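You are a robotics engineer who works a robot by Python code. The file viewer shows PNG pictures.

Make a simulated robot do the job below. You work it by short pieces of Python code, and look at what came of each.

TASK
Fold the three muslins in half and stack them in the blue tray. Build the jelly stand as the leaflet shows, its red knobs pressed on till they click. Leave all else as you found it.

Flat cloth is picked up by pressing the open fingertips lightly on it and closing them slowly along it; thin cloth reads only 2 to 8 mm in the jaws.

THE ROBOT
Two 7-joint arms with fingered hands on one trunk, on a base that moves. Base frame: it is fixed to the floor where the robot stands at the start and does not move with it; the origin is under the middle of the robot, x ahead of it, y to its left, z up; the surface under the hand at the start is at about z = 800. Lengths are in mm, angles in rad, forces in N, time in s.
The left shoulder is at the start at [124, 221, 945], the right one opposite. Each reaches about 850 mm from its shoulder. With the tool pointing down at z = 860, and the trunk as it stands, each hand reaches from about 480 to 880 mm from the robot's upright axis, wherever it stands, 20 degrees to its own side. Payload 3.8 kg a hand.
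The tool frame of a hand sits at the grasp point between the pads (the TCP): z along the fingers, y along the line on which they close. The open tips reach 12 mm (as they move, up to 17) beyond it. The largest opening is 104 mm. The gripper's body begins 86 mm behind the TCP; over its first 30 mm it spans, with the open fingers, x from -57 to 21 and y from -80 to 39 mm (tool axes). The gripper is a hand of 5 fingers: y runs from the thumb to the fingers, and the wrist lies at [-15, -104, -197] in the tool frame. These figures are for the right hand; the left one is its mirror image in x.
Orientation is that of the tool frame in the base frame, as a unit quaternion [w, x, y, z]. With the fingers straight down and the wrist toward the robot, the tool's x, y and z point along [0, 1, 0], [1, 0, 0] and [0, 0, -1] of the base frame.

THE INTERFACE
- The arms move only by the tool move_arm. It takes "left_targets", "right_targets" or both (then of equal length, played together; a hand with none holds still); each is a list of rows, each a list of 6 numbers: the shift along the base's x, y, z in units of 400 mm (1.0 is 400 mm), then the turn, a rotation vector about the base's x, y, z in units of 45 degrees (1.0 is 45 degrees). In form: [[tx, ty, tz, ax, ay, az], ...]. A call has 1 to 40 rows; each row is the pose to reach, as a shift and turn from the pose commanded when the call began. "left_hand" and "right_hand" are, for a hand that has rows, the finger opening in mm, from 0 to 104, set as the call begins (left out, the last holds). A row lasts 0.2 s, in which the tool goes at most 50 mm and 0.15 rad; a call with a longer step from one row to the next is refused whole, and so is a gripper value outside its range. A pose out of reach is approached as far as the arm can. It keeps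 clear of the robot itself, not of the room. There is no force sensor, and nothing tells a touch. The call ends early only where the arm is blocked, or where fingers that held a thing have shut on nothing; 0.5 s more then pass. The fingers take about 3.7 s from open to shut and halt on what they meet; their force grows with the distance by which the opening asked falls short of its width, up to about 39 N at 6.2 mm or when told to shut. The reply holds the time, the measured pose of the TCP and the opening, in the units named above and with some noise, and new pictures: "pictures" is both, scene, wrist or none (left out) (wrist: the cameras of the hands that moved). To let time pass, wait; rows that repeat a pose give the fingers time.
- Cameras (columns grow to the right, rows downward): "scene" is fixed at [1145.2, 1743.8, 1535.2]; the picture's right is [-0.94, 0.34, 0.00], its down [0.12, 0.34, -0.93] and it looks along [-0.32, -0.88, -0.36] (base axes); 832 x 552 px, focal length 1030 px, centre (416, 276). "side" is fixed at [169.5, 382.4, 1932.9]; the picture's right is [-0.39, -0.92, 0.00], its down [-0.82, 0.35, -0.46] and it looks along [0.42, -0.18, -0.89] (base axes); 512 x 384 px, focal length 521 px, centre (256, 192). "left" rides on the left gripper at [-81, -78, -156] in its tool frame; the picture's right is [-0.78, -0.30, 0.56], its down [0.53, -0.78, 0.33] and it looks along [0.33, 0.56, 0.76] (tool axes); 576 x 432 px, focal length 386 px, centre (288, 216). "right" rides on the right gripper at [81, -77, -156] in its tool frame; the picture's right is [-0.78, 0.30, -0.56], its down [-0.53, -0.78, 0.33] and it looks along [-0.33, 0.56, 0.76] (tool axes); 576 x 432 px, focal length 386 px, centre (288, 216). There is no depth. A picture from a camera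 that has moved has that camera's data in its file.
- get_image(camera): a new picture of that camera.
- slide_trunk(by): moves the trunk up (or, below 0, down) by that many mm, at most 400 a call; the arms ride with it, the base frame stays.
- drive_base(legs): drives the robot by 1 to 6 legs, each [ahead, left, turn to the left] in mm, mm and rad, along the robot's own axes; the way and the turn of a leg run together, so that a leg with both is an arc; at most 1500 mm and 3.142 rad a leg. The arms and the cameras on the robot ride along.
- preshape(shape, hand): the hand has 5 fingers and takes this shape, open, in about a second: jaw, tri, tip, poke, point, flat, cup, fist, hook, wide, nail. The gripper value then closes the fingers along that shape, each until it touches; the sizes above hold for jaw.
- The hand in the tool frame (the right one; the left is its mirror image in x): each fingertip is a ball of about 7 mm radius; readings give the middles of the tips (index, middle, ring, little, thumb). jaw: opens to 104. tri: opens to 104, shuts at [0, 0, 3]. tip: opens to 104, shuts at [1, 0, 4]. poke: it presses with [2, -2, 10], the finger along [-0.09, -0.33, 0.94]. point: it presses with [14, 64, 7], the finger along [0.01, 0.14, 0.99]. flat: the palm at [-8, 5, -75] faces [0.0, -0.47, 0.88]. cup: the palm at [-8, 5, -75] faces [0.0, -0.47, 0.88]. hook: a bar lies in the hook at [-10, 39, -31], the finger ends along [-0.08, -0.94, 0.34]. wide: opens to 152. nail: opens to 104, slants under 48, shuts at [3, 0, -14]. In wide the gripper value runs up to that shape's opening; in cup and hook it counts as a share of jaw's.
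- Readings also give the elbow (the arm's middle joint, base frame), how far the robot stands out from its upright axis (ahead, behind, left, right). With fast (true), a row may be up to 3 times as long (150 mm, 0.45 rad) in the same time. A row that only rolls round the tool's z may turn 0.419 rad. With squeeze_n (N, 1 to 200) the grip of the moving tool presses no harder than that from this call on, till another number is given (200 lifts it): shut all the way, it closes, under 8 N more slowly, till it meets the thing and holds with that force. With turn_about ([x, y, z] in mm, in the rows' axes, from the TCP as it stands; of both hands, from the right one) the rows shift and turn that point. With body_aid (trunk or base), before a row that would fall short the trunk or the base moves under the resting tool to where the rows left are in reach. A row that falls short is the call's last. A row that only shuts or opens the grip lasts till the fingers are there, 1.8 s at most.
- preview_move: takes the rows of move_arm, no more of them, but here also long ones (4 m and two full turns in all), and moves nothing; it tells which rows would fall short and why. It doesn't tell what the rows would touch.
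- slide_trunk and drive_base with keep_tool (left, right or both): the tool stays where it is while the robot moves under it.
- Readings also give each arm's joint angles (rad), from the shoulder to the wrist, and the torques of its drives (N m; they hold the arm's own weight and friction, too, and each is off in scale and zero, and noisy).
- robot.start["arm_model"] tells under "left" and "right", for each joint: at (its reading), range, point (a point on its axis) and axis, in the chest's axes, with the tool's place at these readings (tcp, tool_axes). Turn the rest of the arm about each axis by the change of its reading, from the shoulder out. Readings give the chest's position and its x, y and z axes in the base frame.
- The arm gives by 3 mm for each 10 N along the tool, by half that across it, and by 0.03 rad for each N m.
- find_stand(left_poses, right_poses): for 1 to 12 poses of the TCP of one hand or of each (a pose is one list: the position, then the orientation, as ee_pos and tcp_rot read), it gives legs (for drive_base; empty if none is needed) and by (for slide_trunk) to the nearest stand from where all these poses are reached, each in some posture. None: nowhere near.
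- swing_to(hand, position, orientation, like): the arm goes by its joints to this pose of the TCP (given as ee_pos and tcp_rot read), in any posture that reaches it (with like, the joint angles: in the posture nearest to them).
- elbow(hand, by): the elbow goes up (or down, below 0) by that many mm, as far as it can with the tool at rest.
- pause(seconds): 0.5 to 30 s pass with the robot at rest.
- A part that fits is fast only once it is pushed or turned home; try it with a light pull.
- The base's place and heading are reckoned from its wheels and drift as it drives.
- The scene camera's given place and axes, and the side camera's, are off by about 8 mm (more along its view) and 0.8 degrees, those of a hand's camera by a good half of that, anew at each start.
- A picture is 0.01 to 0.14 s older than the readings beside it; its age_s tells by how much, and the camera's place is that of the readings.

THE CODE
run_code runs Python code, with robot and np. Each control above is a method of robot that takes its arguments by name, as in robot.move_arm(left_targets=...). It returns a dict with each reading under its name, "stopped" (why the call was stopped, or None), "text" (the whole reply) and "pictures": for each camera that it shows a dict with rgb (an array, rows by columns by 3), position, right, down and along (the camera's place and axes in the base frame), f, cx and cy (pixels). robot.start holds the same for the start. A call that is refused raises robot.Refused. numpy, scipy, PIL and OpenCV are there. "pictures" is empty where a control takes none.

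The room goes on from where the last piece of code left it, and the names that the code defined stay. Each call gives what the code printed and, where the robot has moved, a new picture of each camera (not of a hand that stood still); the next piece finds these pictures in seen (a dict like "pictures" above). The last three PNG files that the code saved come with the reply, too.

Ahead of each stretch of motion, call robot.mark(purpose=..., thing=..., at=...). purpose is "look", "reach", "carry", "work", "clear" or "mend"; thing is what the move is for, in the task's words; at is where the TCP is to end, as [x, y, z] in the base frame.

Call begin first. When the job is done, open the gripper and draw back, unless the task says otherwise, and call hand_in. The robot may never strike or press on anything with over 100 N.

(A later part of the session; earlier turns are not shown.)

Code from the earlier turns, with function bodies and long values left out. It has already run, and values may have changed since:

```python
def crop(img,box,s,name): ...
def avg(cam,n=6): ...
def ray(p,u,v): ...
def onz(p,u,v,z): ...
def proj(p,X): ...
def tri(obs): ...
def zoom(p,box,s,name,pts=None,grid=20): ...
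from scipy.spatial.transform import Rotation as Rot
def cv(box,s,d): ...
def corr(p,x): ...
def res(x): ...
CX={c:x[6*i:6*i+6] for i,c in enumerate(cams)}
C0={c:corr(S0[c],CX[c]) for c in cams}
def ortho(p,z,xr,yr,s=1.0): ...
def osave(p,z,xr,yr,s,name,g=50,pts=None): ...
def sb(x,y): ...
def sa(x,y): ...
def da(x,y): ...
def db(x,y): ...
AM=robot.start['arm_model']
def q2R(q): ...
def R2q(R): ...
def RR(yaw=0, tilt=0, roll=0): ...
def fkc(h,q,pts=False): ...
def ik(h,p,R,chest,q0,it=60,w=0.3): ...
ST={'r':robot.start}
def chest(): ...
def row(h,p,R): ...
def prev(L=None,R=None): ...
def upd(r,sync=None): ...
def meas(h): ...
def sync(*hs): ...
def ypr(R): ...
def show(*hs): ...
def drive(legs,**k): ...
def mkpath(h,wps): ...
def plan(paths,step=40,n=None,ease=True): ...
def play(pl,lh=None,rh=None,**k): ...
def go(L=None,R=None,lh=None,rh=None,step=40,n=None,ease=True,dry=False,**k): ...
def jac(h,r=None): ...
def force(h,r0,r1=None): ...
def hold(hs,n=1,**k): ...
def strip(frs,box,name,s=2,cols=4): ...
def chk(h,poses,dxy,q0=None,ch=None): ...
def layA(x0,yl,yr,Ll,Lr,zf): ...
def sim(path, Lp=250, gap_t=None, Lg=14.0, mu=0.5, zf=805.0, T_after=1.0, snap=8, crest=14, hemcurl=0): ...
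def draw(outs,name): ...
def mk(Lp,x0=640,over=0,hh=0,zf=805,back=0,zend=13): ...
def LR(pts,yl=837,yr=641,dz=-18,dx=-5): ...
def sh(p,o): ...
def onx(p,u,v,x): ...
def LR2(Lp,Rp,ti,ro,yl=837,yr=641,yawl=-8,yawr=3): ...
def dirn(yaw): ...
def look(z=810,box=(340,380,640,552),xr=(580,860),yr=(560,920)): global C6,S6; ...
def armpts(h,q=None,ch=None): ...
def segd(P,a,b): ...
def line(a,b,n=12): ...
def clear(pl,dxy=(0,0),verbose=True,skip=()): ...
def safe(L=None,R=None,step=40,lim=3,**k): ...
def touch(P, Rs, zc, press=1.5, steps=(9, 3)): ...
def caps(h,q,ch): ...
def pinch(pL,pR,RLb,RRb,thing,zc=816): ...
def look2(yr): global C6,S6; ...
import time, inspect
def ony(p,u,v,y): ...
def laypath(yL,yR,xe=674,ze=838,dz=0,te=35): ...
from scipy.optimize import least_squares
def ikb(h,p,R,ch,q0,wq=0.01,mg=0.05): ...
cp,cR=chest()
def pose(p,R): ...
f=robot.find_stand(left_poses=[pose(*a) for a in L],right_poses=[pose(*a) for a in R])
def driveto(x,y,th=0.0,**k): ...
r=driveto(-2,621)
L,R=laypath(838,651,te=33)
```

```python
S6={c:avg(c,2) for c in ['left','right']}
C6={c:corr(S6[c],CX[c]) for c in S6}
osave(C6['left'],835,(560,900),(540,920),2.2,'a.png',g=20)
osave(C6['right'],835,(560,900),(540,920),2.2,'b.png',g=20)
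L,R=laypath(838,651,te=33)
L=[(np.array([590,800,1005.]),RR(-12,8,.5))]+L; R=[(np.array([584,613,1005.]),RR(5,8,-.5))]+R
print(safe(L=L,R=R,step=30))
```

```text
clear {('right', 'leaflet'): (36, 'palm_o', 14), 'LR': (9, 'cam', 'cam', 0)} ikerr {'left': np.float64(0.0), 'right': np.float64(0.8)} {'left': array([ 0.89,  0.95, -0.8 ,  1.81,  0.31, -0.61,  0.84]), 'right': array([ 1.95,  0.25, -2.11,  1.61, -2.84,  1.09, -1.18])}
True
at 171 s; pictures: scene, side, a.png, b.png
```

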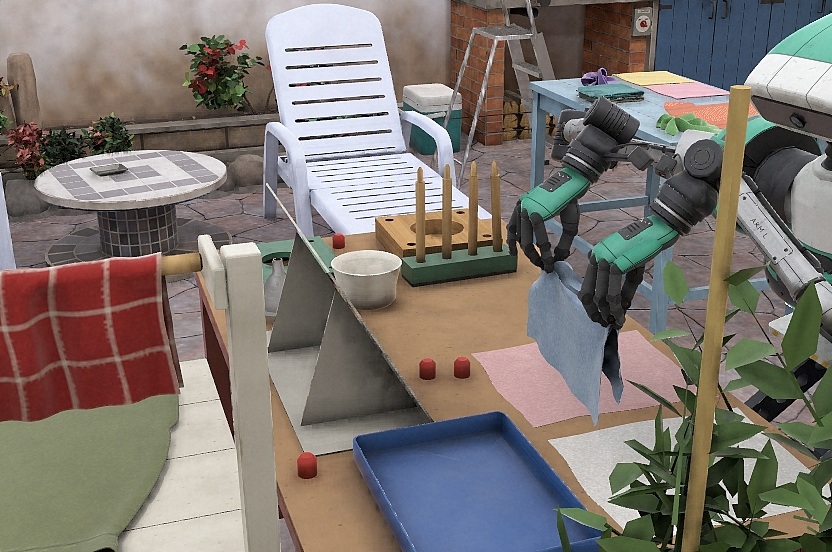

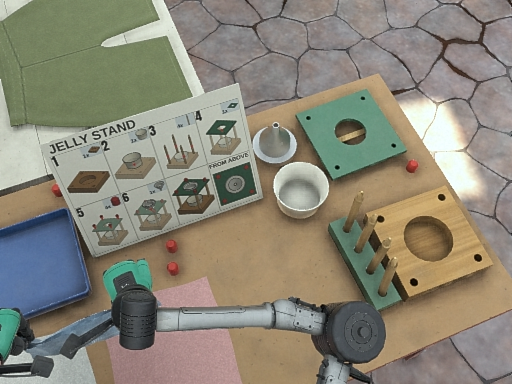

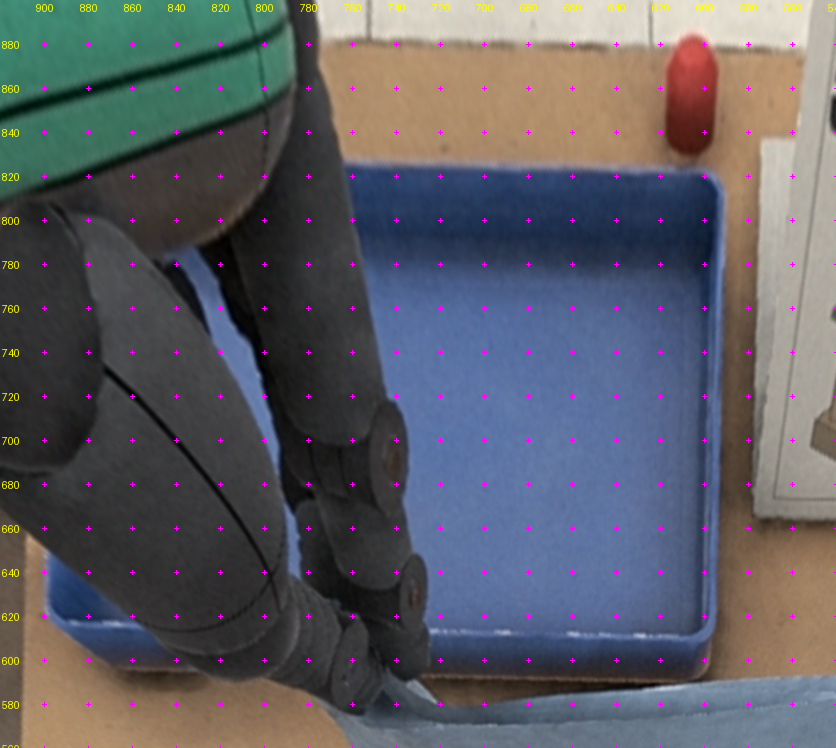

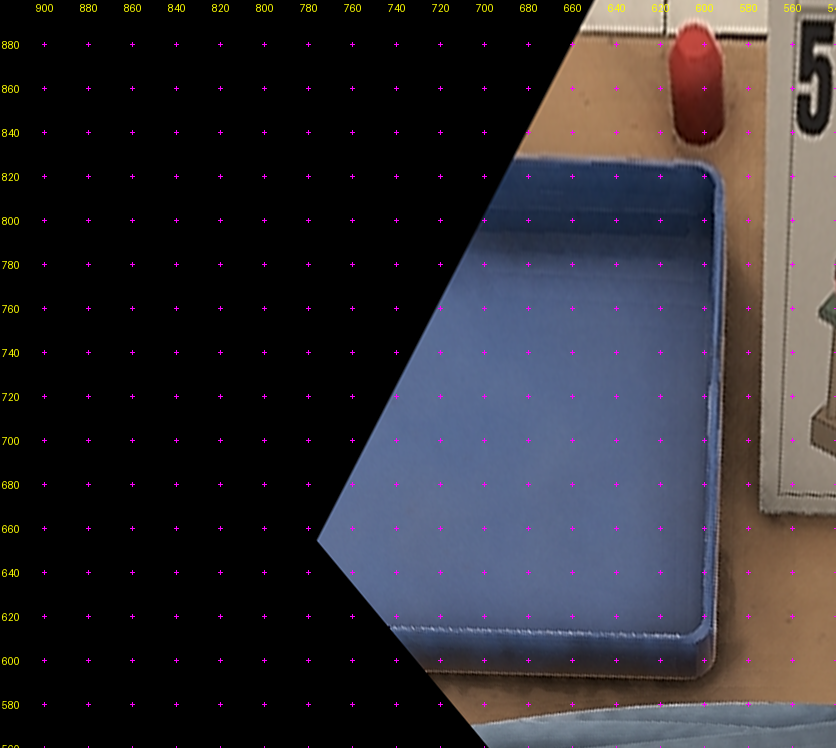

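```python
def laypath(yL,yR,xe=674,ze=838,dz=0,te=33,xf=848):
    pts=[(590,1005+dz,8,-38),(700,1005+dz,18,0),(xf-6,1003+dz,te-1,0),(xf,974+dz,te,0),(808,952+dz,te,0),(757,923+dz,te,0),(706,879+dz,te,0),(xe,ze+dz,te,0)]
    L=[(np.array([x+3,yL+d,z]),RR(-12,t,0.5)) for x,z,t,d in pts]; R=[(np.array([x-3,yR+d,z]),RR(5,t,-0.5)) for x,z,t,d in pts]
    return L,R
L,R=laypath(846,659)
if safe(L=L[:4],R=R[:4],step=35):
    r=go(L=L[:4],R=R[:4],step=35); show()
time.sleep(1)
look(z=835,box=(290,250,560,552),xr=(600,900),yr=(560,920))
```

```text
clear {('right', 'leaflet'): (38, 'palm_o', 13), 'LR': (9, 'cam', 'cam', 0)} ikerr {'left': np.float64(0.0), 'right': np.float64(0.0)} {'left': array([ 1.53,  0.49, -0.9 ,  0.89,  0.93, -0.6 ,  0.09]), 'right': array([ 1.86, -0.16, -1.74,  0.43, -2.32,  0.58, -2.11])}
left [850.4 845.5 974.3] ypr [-11.7  33.    0.4] gap 0.0 dev [-0.6 -0.5  0.3] q [1.499, 0.471, -0.812, 0.906, 0.874, -0.63, 0.075] tq [16.01, 1.56, 8.88, 4.38, -0.45, 0.73, -0.06] elbow [345.9, 952.9, 1010.0]
right [844.4 659.2 974.5] ypr [ 5.2 33.1 -0.4] gap 0.0 dev [-0.6  0.2  0.5] q [1.808, -0.143, -1.506, 0.459, -2.52, 0.627, -2.169] tq [18.26, 2.21, 2.78, -0.29, -0.74, -0.37, -0.23] elbow [362.8, 468.9, 1075.1]
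base [2.4, 620.6, -0.01] chest [40.5, 621.8, 1080.4] t 174.2
at 175 s; pictures: scene, right, left, side, a.png, b.png, c.png
```

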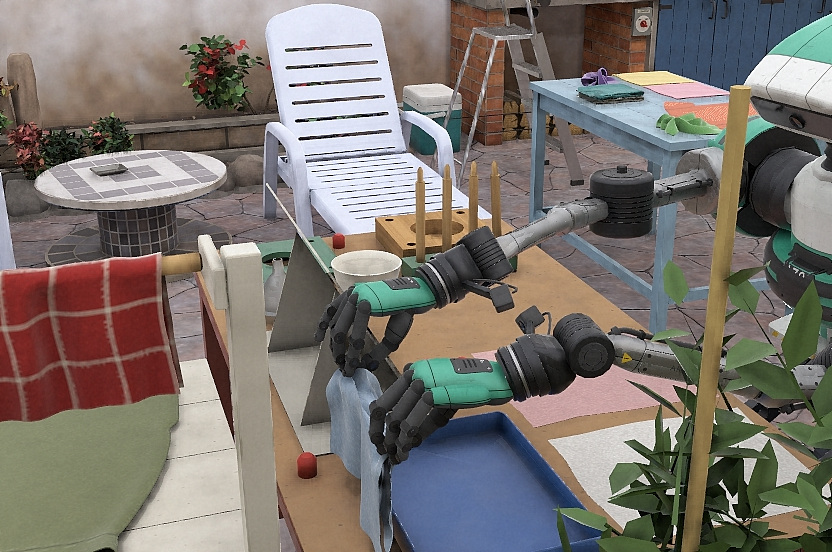

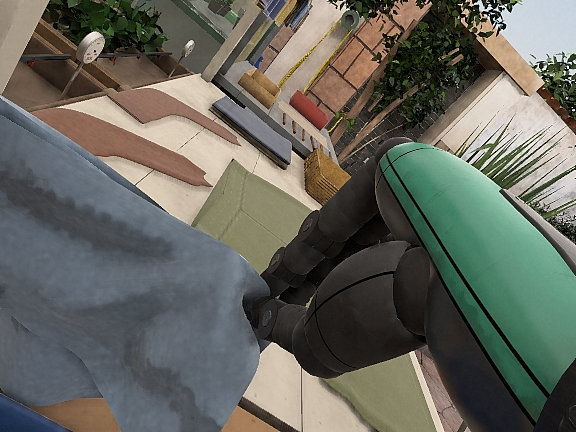

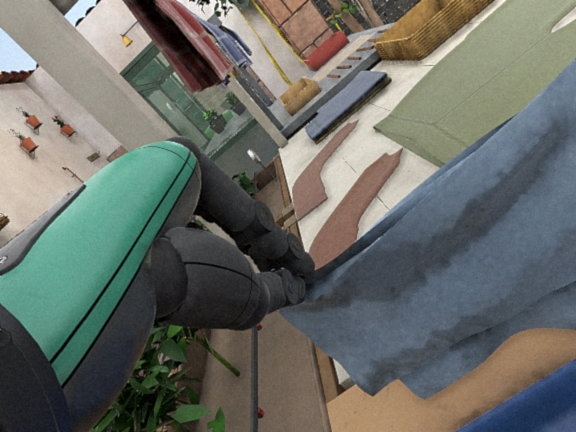

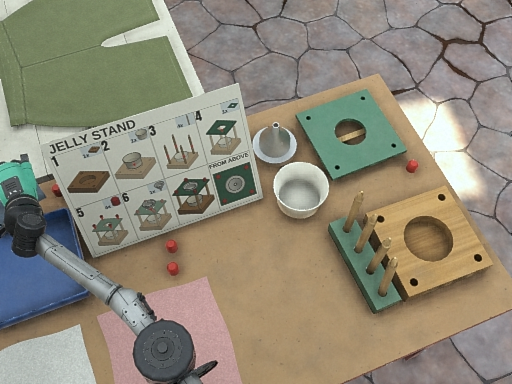

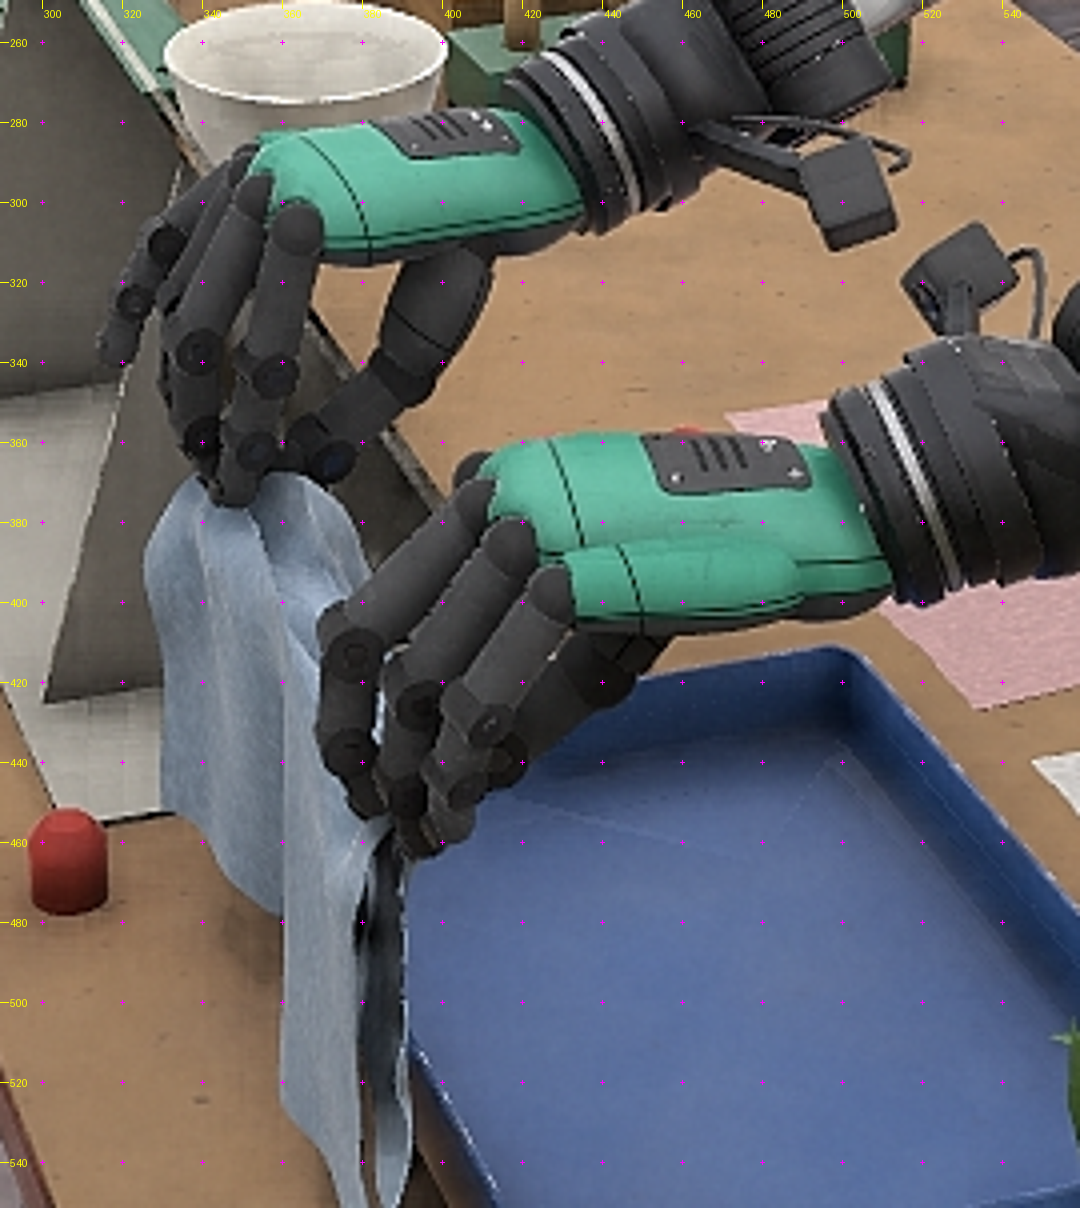

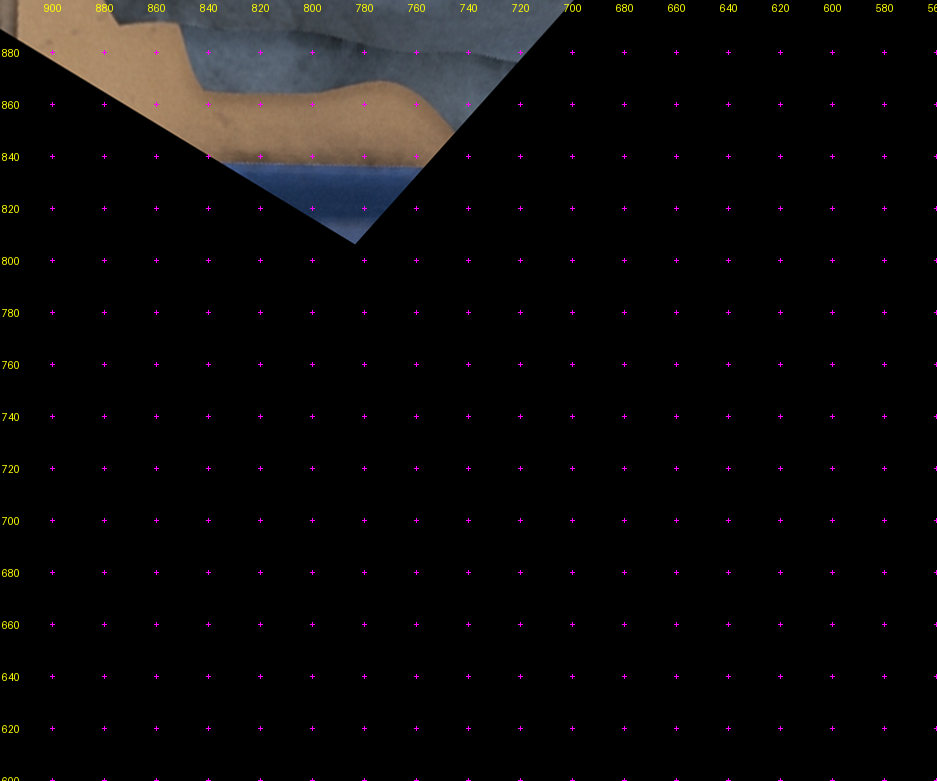

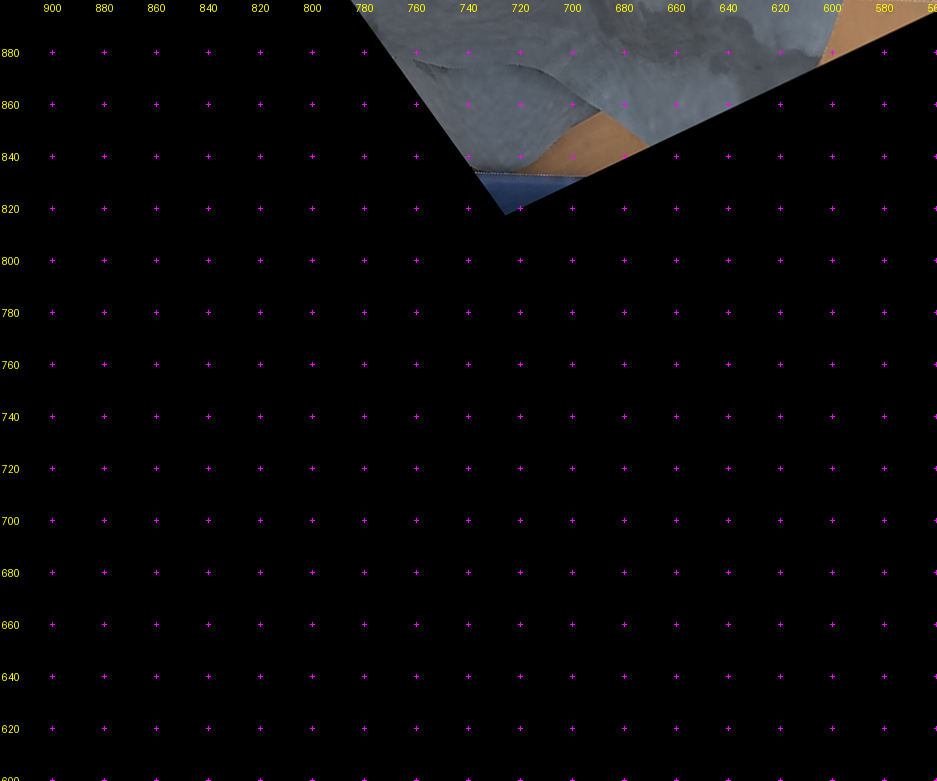

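```python
def lp(pts,yL,yR,te=33):
    return [(np.array([x+3,yL,z]),RR(-12,te,0.5)) for x,z in pts],[(np.array([x-3,yR,z]),RR(5,te,-0.5)) for x,z in pts]
L,R=lp([(836,956),(806,941),(757,914),(708,876),(678,842)],846,659)
robot.mark(purpose='work',thing='blue muslin',at=[675,659,842])
if safe(L=L,R=R,step=22):
    r=go(L=L,R=R,step=22); show()
time.sleep(1)
look(z=812,box=(340,330,640,552),xr=(600,860),yr=(580,920))
```

```text
clear {('right', 'leaflet'): (38, 'palm_o', 0), 'LR': (30, 'cam', 'cam', 10)} ikerr {'left': np.float64(0.0), 'right': np.float64(0.0)} {'left': array([ 0.81,  0.91, -0.67,  1.8 ,  0.38, -0.62,  0.7 ]), 'right': array([ 1.93,  0.23, -2.07,  1.57, -2.84,  1.09, -1.23])}
left [680.2 846.3 842.3] ypr [-11.9  33.1   0.6] gap 0.0 dev [-0.8  0.3  0.3] q [0.785, 0.899, -0.639, 1.805, 0.374, -0.627, 0.688] tq [10.61, 4.16, 12.31, 4.45, -0.52, 0.46, 0.06] elbow [206.2, 1059.2, 917.9]
right [674.7 658.2 842.4] ypr [ 5.  33.  -0.4] gap 0.0 dev [-0.3 -0.8  0.4] q [1.897, 0.255, -2.028, 1.58, -2.859, 1.096, -1.258] tq [15.53, 0.8, 7.39, -1.49, -0.82, 0.39, -0.27] elbow [365.9, 350.1, 1085.9]
base [2.4, 620.6, -0.01] chest [40.3, 621.8, 1080.8] t 178.7
at 179 s; pictures: scene, right, left, side, a.png, b.png, c.png
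```

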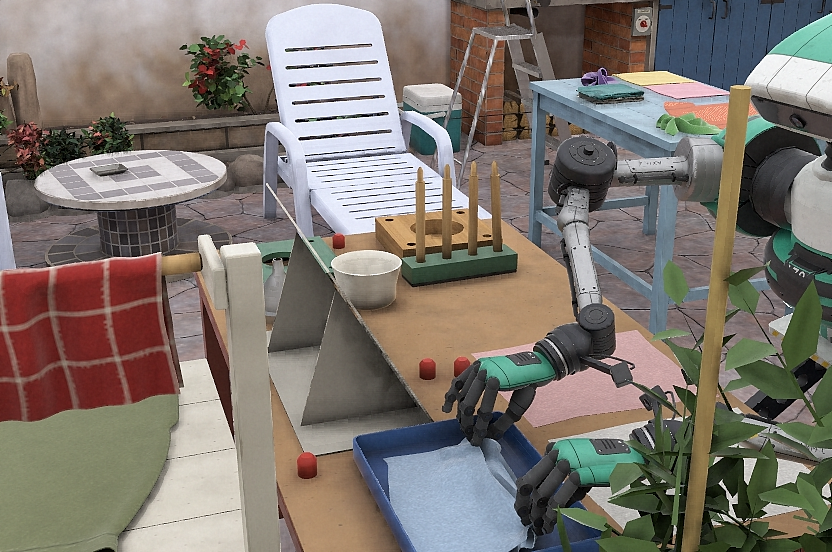

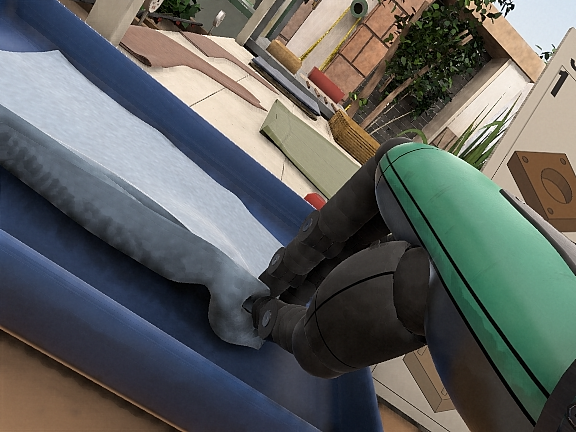

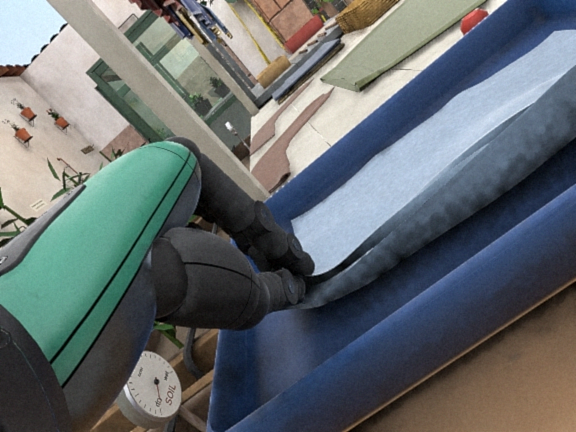

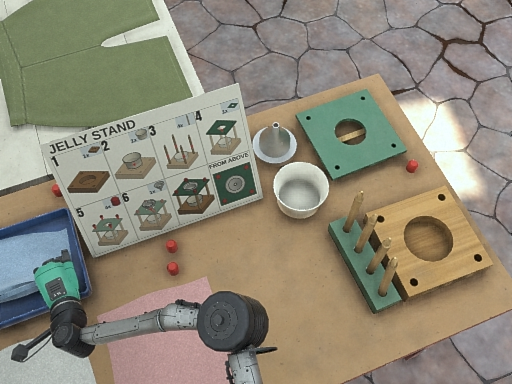

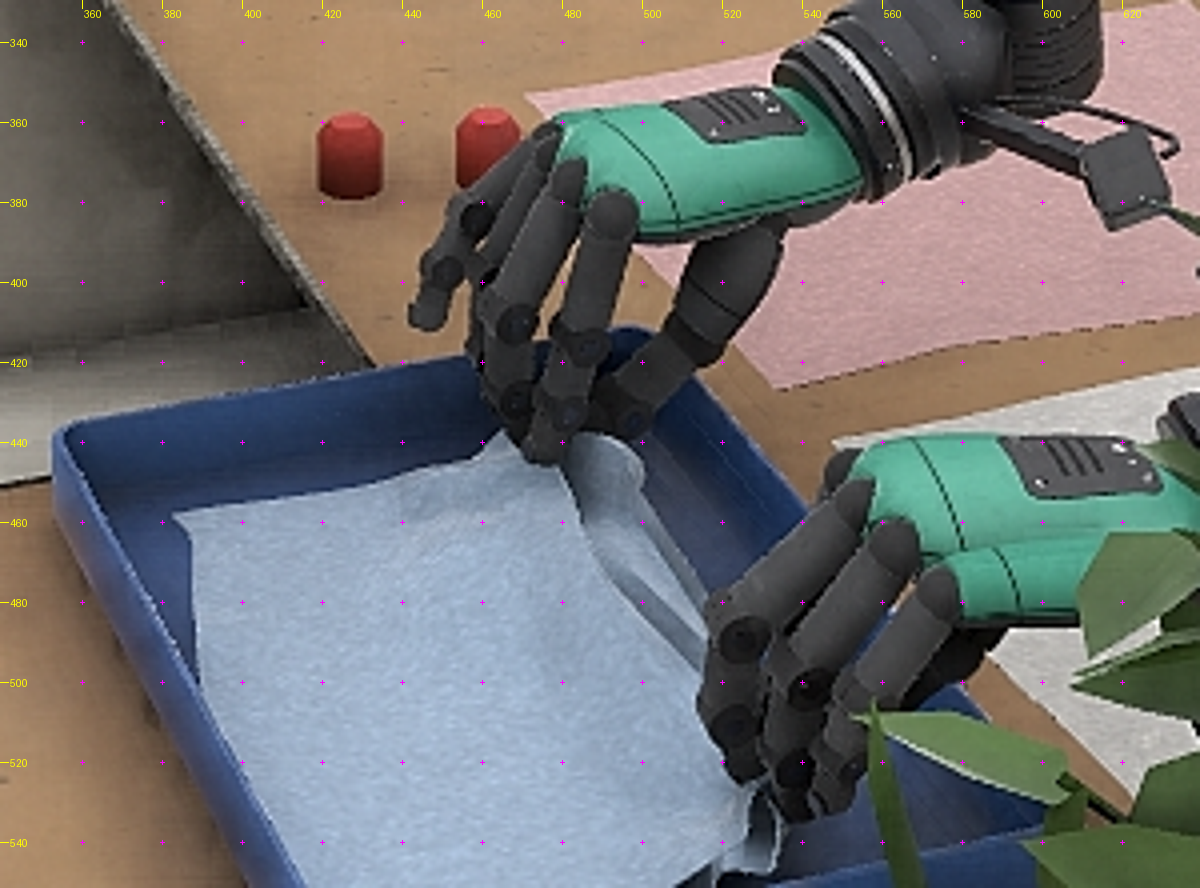

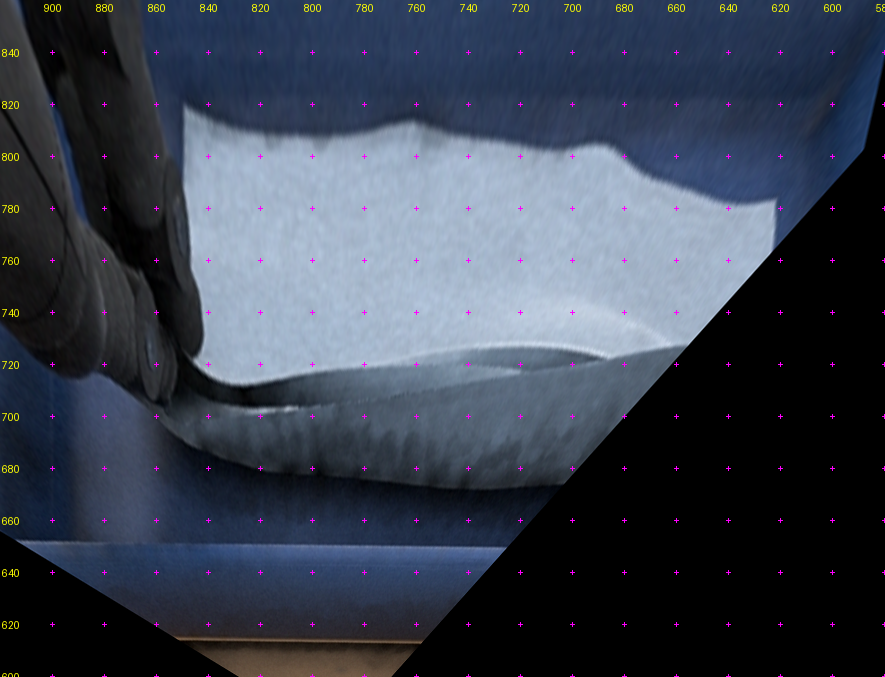

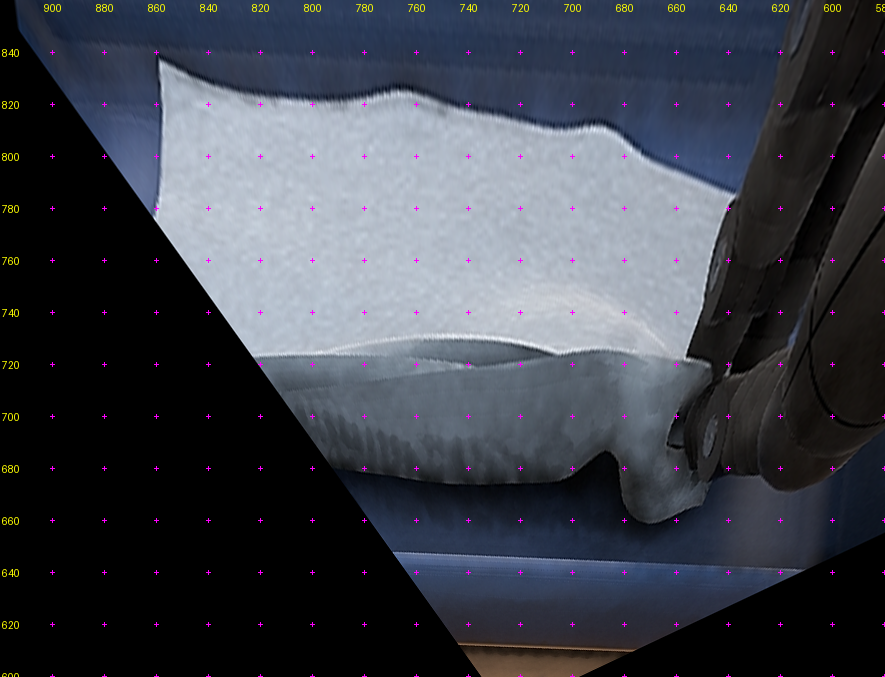

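```python
L,R=lp([(674,834)],846,659)
r=go(L=L,R=R,n=2)
robot.mark(purpose='clear',thing='blue muslin',at=[620,659,930])
r=hold(['left','right'],1,lh=24,rh=24)
print(r['left_fingertips'],r['right_fingertips'])
L,R=lp([(668,848),(650,885),(610,945)],846,659)
L[-1]=(L[-1][0],RR(-12,12,.5)); R[-1]=(R[-1][0],RR(5,12,-.5)); L[1]=(L[1][0],RR(-12,27,.5)); R[1]=(R[1][0],RR(5,27,-.5))
r=go(L=L,R=R,step=22); show()
time.sleep(1)
look(z=812,box=(340,330,640,552),xr=(600,860),yr=(580,920))
```

```text
[[-6.2, 20.1, 4.1], [10.2, 19.4, 4.0], [27.9, 19.7, 0.4], [41.5, 21.1, -12.6], [-0.9, -21.1, 2.8]] [[5.5, 19.8, 3.1], [-11.0, 18.9, 4.0], [-27.0, 18.5, 0.0], [-42.2, 22.0, -11.8], [-0.6, -18.9, 2.8]]
left [612.  845.9 945.2] ypr [-11.9  11.8   0.5] gap 25.0 dev [-1.  -0.1  0.2] q [1.148, 0.979, -0.649, 1.944, 0.918, -1.272, 0.517] tq [10.23, 2.48, 11.83, 2.43, -0.58, 0.55, 0.03] elbow [238.1, 1074.1, 983.0]
right [606.5 658.6 945.6] ypr [ 5.2 12.1 -0.5] gap 24.8 dev [-0.5 -0.4  0.6] q [2.178, 0.332, -1.854, 1.702, -2.107, 1.166, -1.681] tq [14.21, 1.16, 7.59, -2.39, -0.86, -0.17, -0.2] elbow [345.0, 330.0, 1168.9]
base [2.4, 620.6, -0.01] chest [40.4, 622.0, 1081.3] t 183.1
at 183 s; pictures: scene, right, left, side, a.png, b.png, c.png
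```

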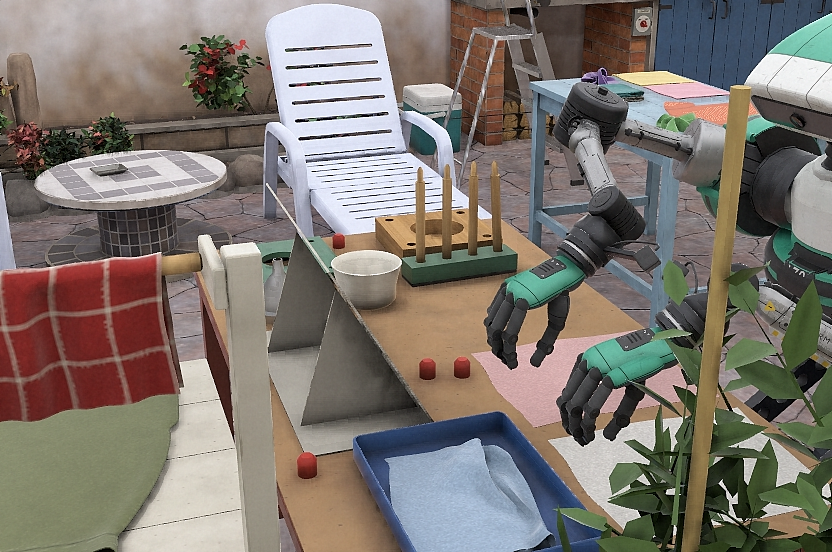

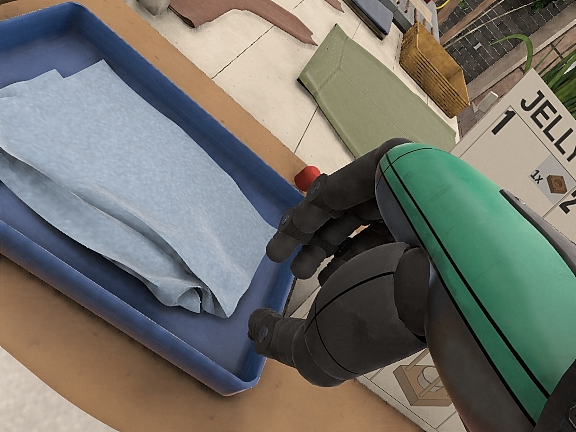

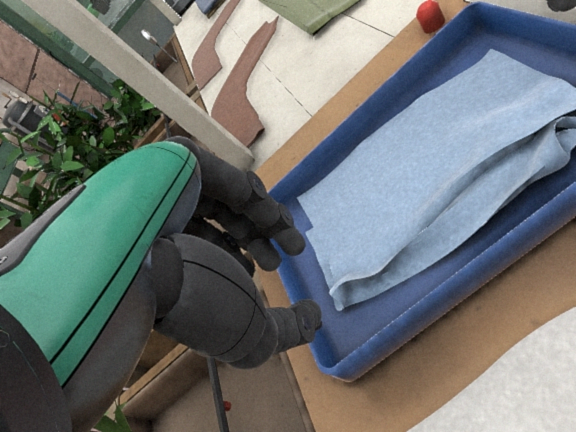

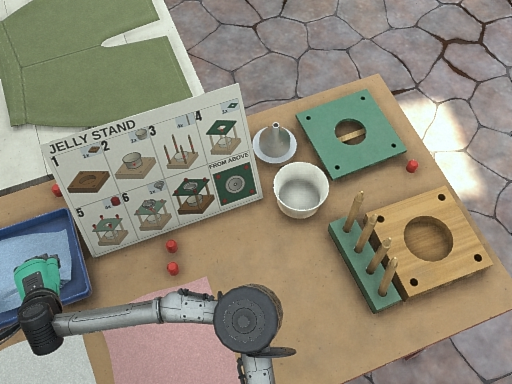

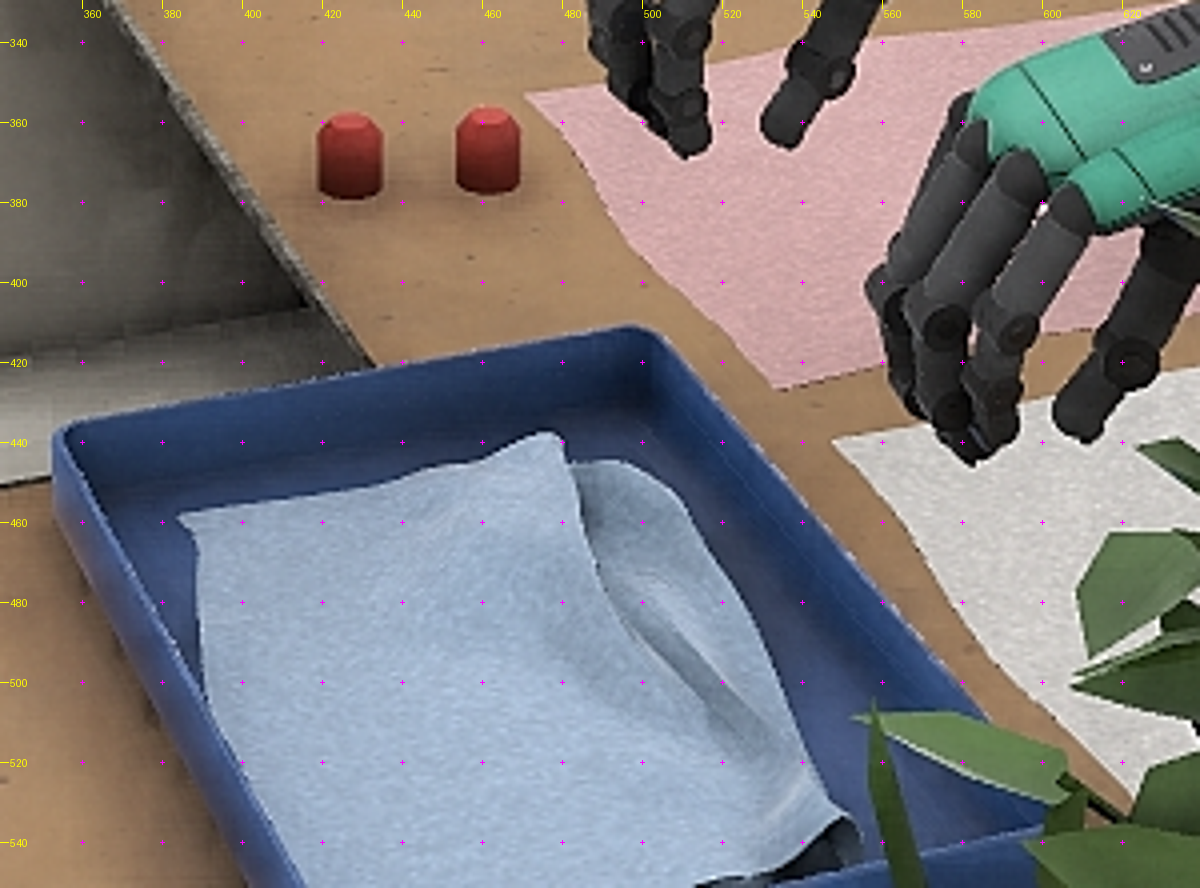

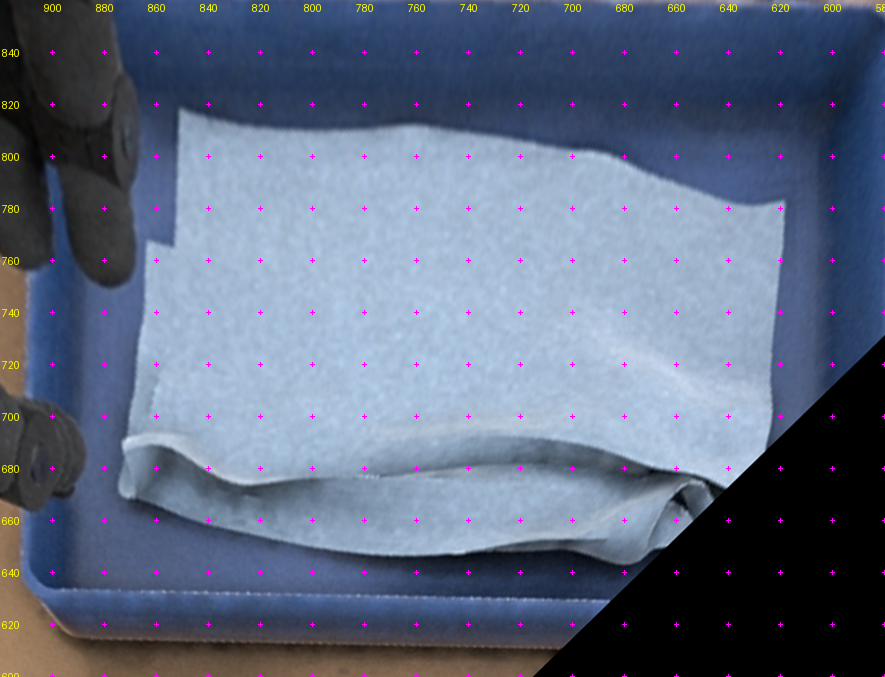

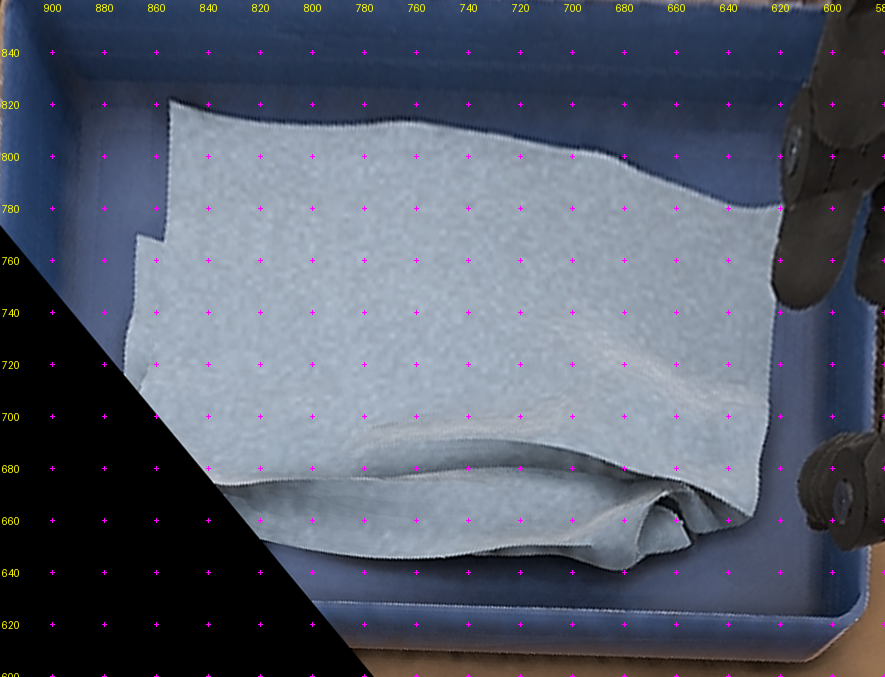

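```python
S6={c:avg(c,4) for c in ['left','right','scene']}
C6={c:corr(S6[c],CX[c]) for c in S6}
zoom(S6['left'],(280,30,576,330),4,'a.png',grid=20)
zoom(S6['right'],(0,40,300,340),4,'b.png',grid=20)
zoom(S6['scene'],(440,420,580,552),7,'c.png',grid=20)
```

```text
at 183 s; pictures: a.png, b.png, c.png
```

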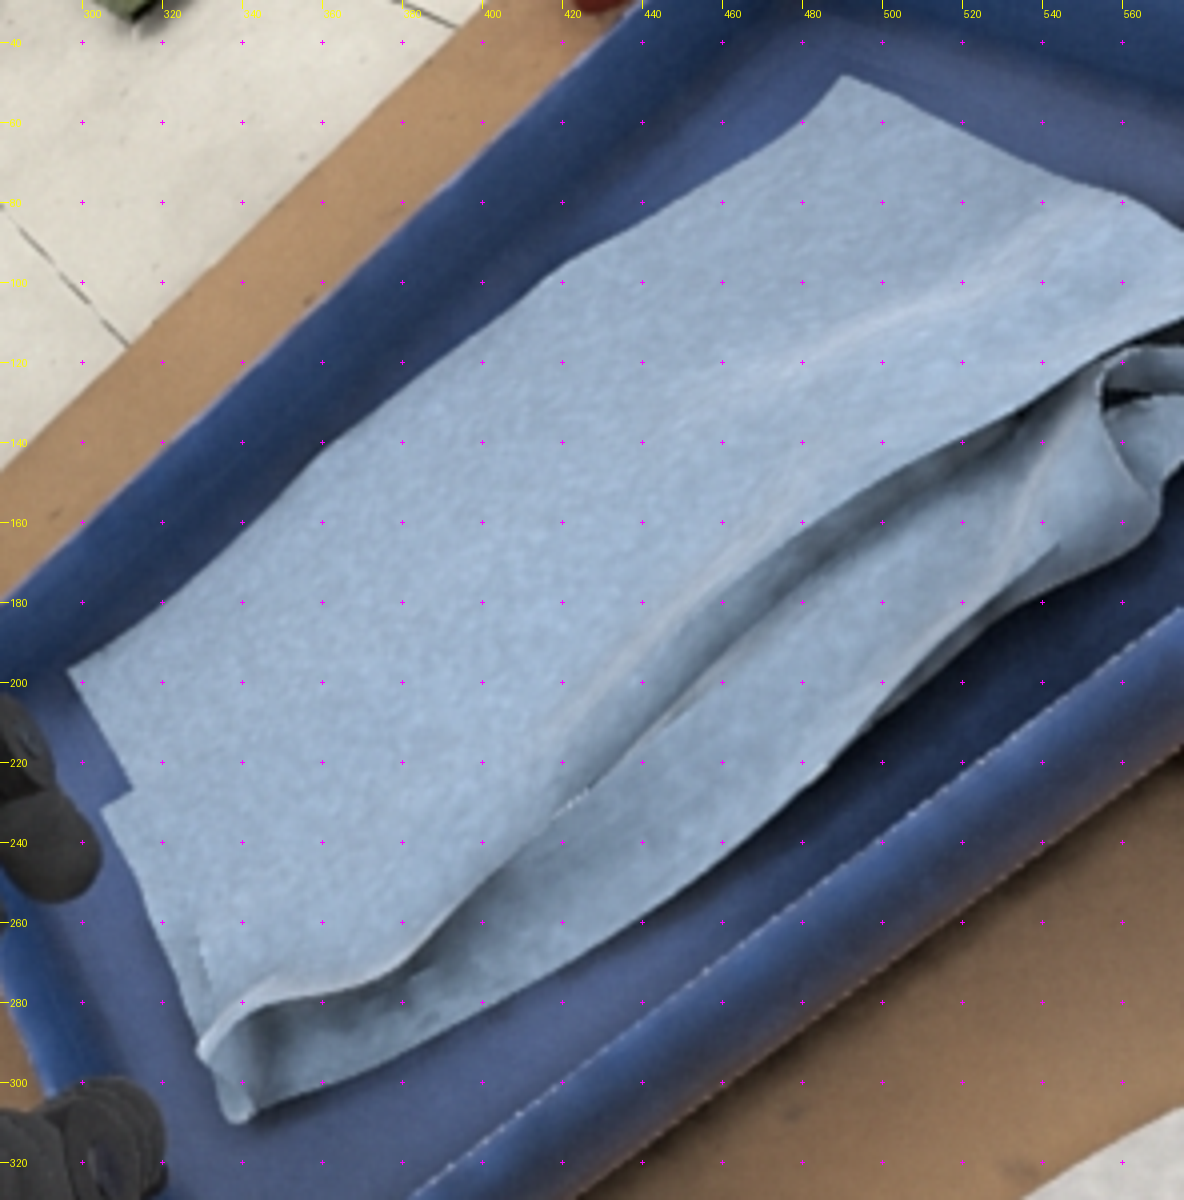

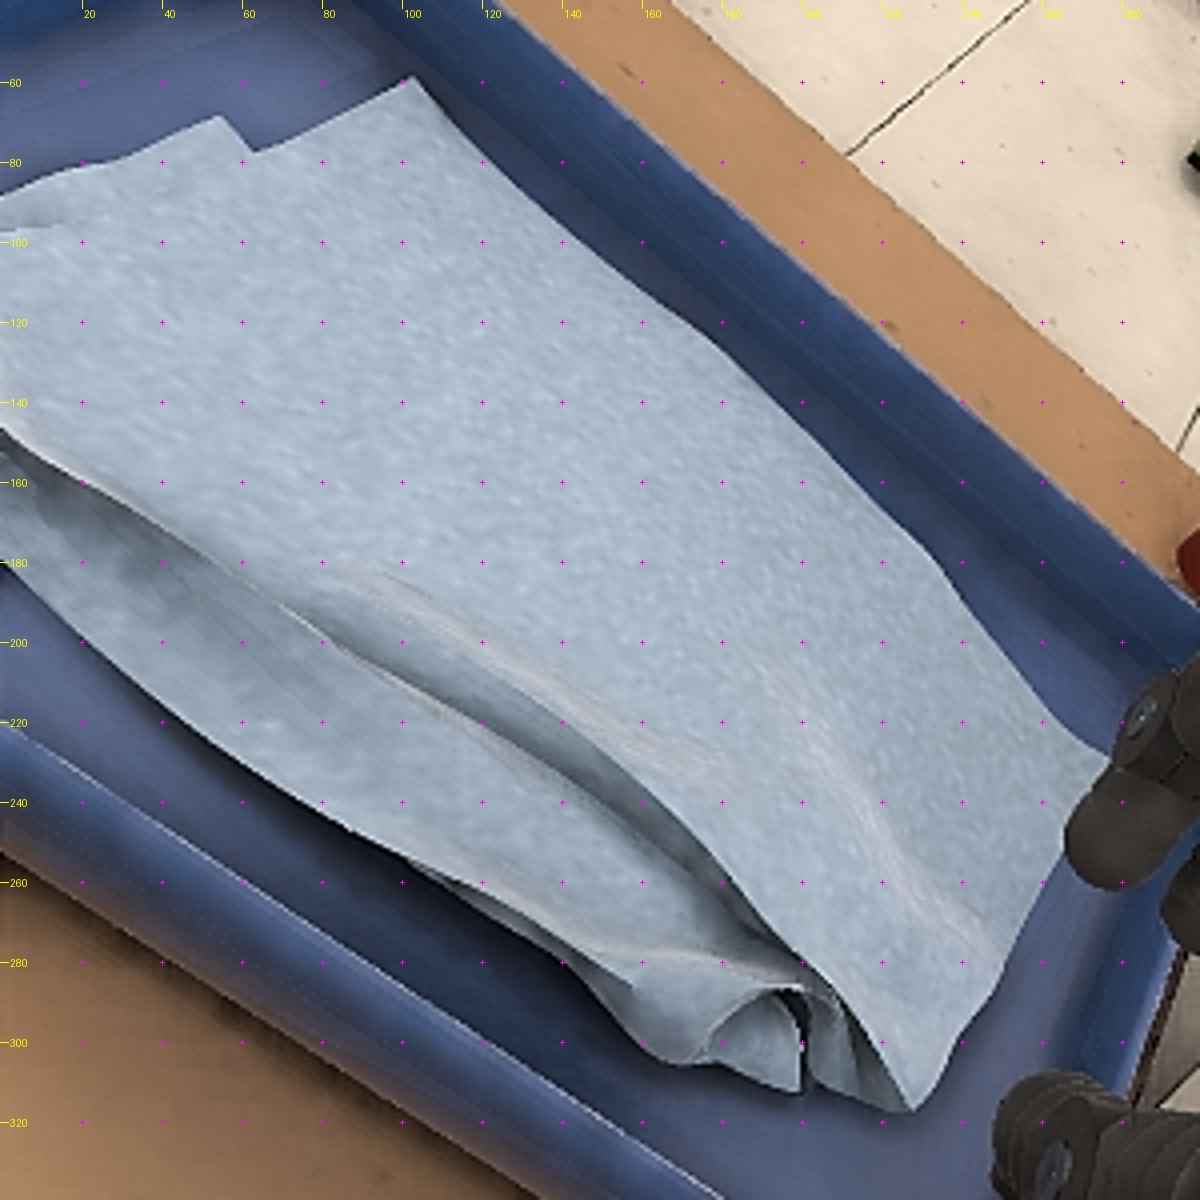

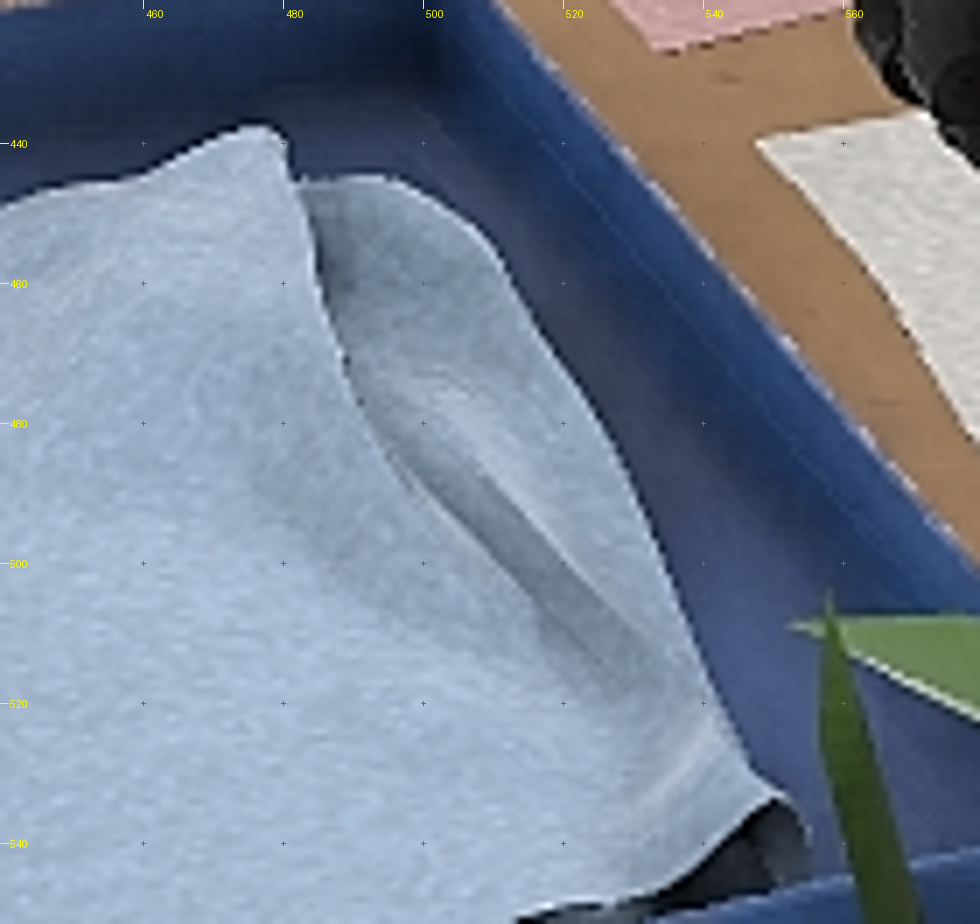

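```python
l,rr,s=C6['left'],C6['right'],sh(C6['scene'],np.array([0,6,4.]))
def T(n,obs): X,e=tri(obs); print(n,X.round(1),[x.tolist() for x in e]); return X
A=T('topL',[(l,296.5,197),(rr,103,59)])
D=T('botL',[(l,305,232),(rr,54,68.5)])
B=T('loopL',[(l,329,292),(s,550,533.5)])
E=T('topR',[(l,490.5,48.5),(s,384,457.5)])
F=T('ridgeR',[(rr,228,316),(s,477,437.5)])
G=T('2ndR',[(rr,190,286),(l,556,122)])
H=T('lowR',[(rr,170,305),(l,569,158)])
print('base',onz(l,338,309,811).round(0))
# ridge line: intersect left and right silhouettes of the upper ridge
ul=np.array([(345,280),(375,274),(400,250),(420,225),(440,195),(460,175),(480,161),(500,148),(530,133),(555,119)],float)
ur=np.array([(0,146),(20,160),(40,171),(60,184),(80,187),(100,193),(120,205),(140,219),(160,236),(180,258),(200,281),(215,300),(228,316)],float)
from scipy.interpolate import interp1d
tt=np.linspace(0,len(ur)-1,400); URD=interp1d(np.arange(len(ur)),ur,axis=0)(tt)
for u,v in ul:
    best=min(((np.abs(np.array(tri([(l,u,v),(rr,a,b)])[1])).sum(),a,b) for a,b in URD))
    print((u,v),tri([(l,u,v),(rr,best[1],best[2])])[0].round(0),round(best[0],1))
```

```text
topL [801.2 847.5 827.6] [[-0.5, -0.5], [-0.4, 0.6]]
botL [750.4 858.6 829.7] [[-0.4, -0.4], [-0.4, 0.6]]
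loopL [677.4 866.5 830.9] [[0.0, -0.9], [0.6, 0.3]]
topR [791.  613.1 807.7] [[0.1, -2.6], [0.9, 1.5]]
ridgeR [662.7 630.3 818.9] [[5.8, -1.9], [2.7, 2.5]]
2ndR [630.9 684.4 870.7] [[1.6, -3.3], [3.8, 2.0]]
lowR [634.3 681.2 829.3] [[0.6, -1.1], [1.3, 0.8]]
base [672. 874. 811.]
(np.float64(345.0), np.float64(280.0)) [  59.  645. 1657.] 14.0
(np.float64(375.0), np.float64(274.0)) [668. 829. 822.] 0.0
(np.float64(400.0), np.float64(250.0)) [625. 798. 885.] 0.0
(np.float64(420.0), np.float64(225.0)) [657. 778. 848.] 0.0
(np.float64(440.0), np.float64(195.0)) [640. 759. 881.] 0.1
(np.float64(460.0), np.float64(175.0)) [605. 753. 927.] 0.0
(np.float64(480.0), np.float64(161.0)) [577. 753. 962.] 0.0
(np.float64(500.0), np.float64(148.0)) [556. 755. 988.] 0.0
(np.float64(530.0), np.float64(133.0)) [647. 692. 861.] 0.0
(np.float64(555.0), np.float64(119.0)) [639. 680. 866.] 0.0
at 183 s; pictures: none, as the robot has not moved
```

```python
print(C0.keys())
osave(C0['side'],798,(200,620),(20,640),2.0,'a.png',g=20)
osave(C0['scene'],798,(200,620),(20,920),1.5,'b.png',g=20)
```

```text
dict_keys(['scene', 'side', 'left', 'right'])
at 183 s; pictures: a.png, b.png
```

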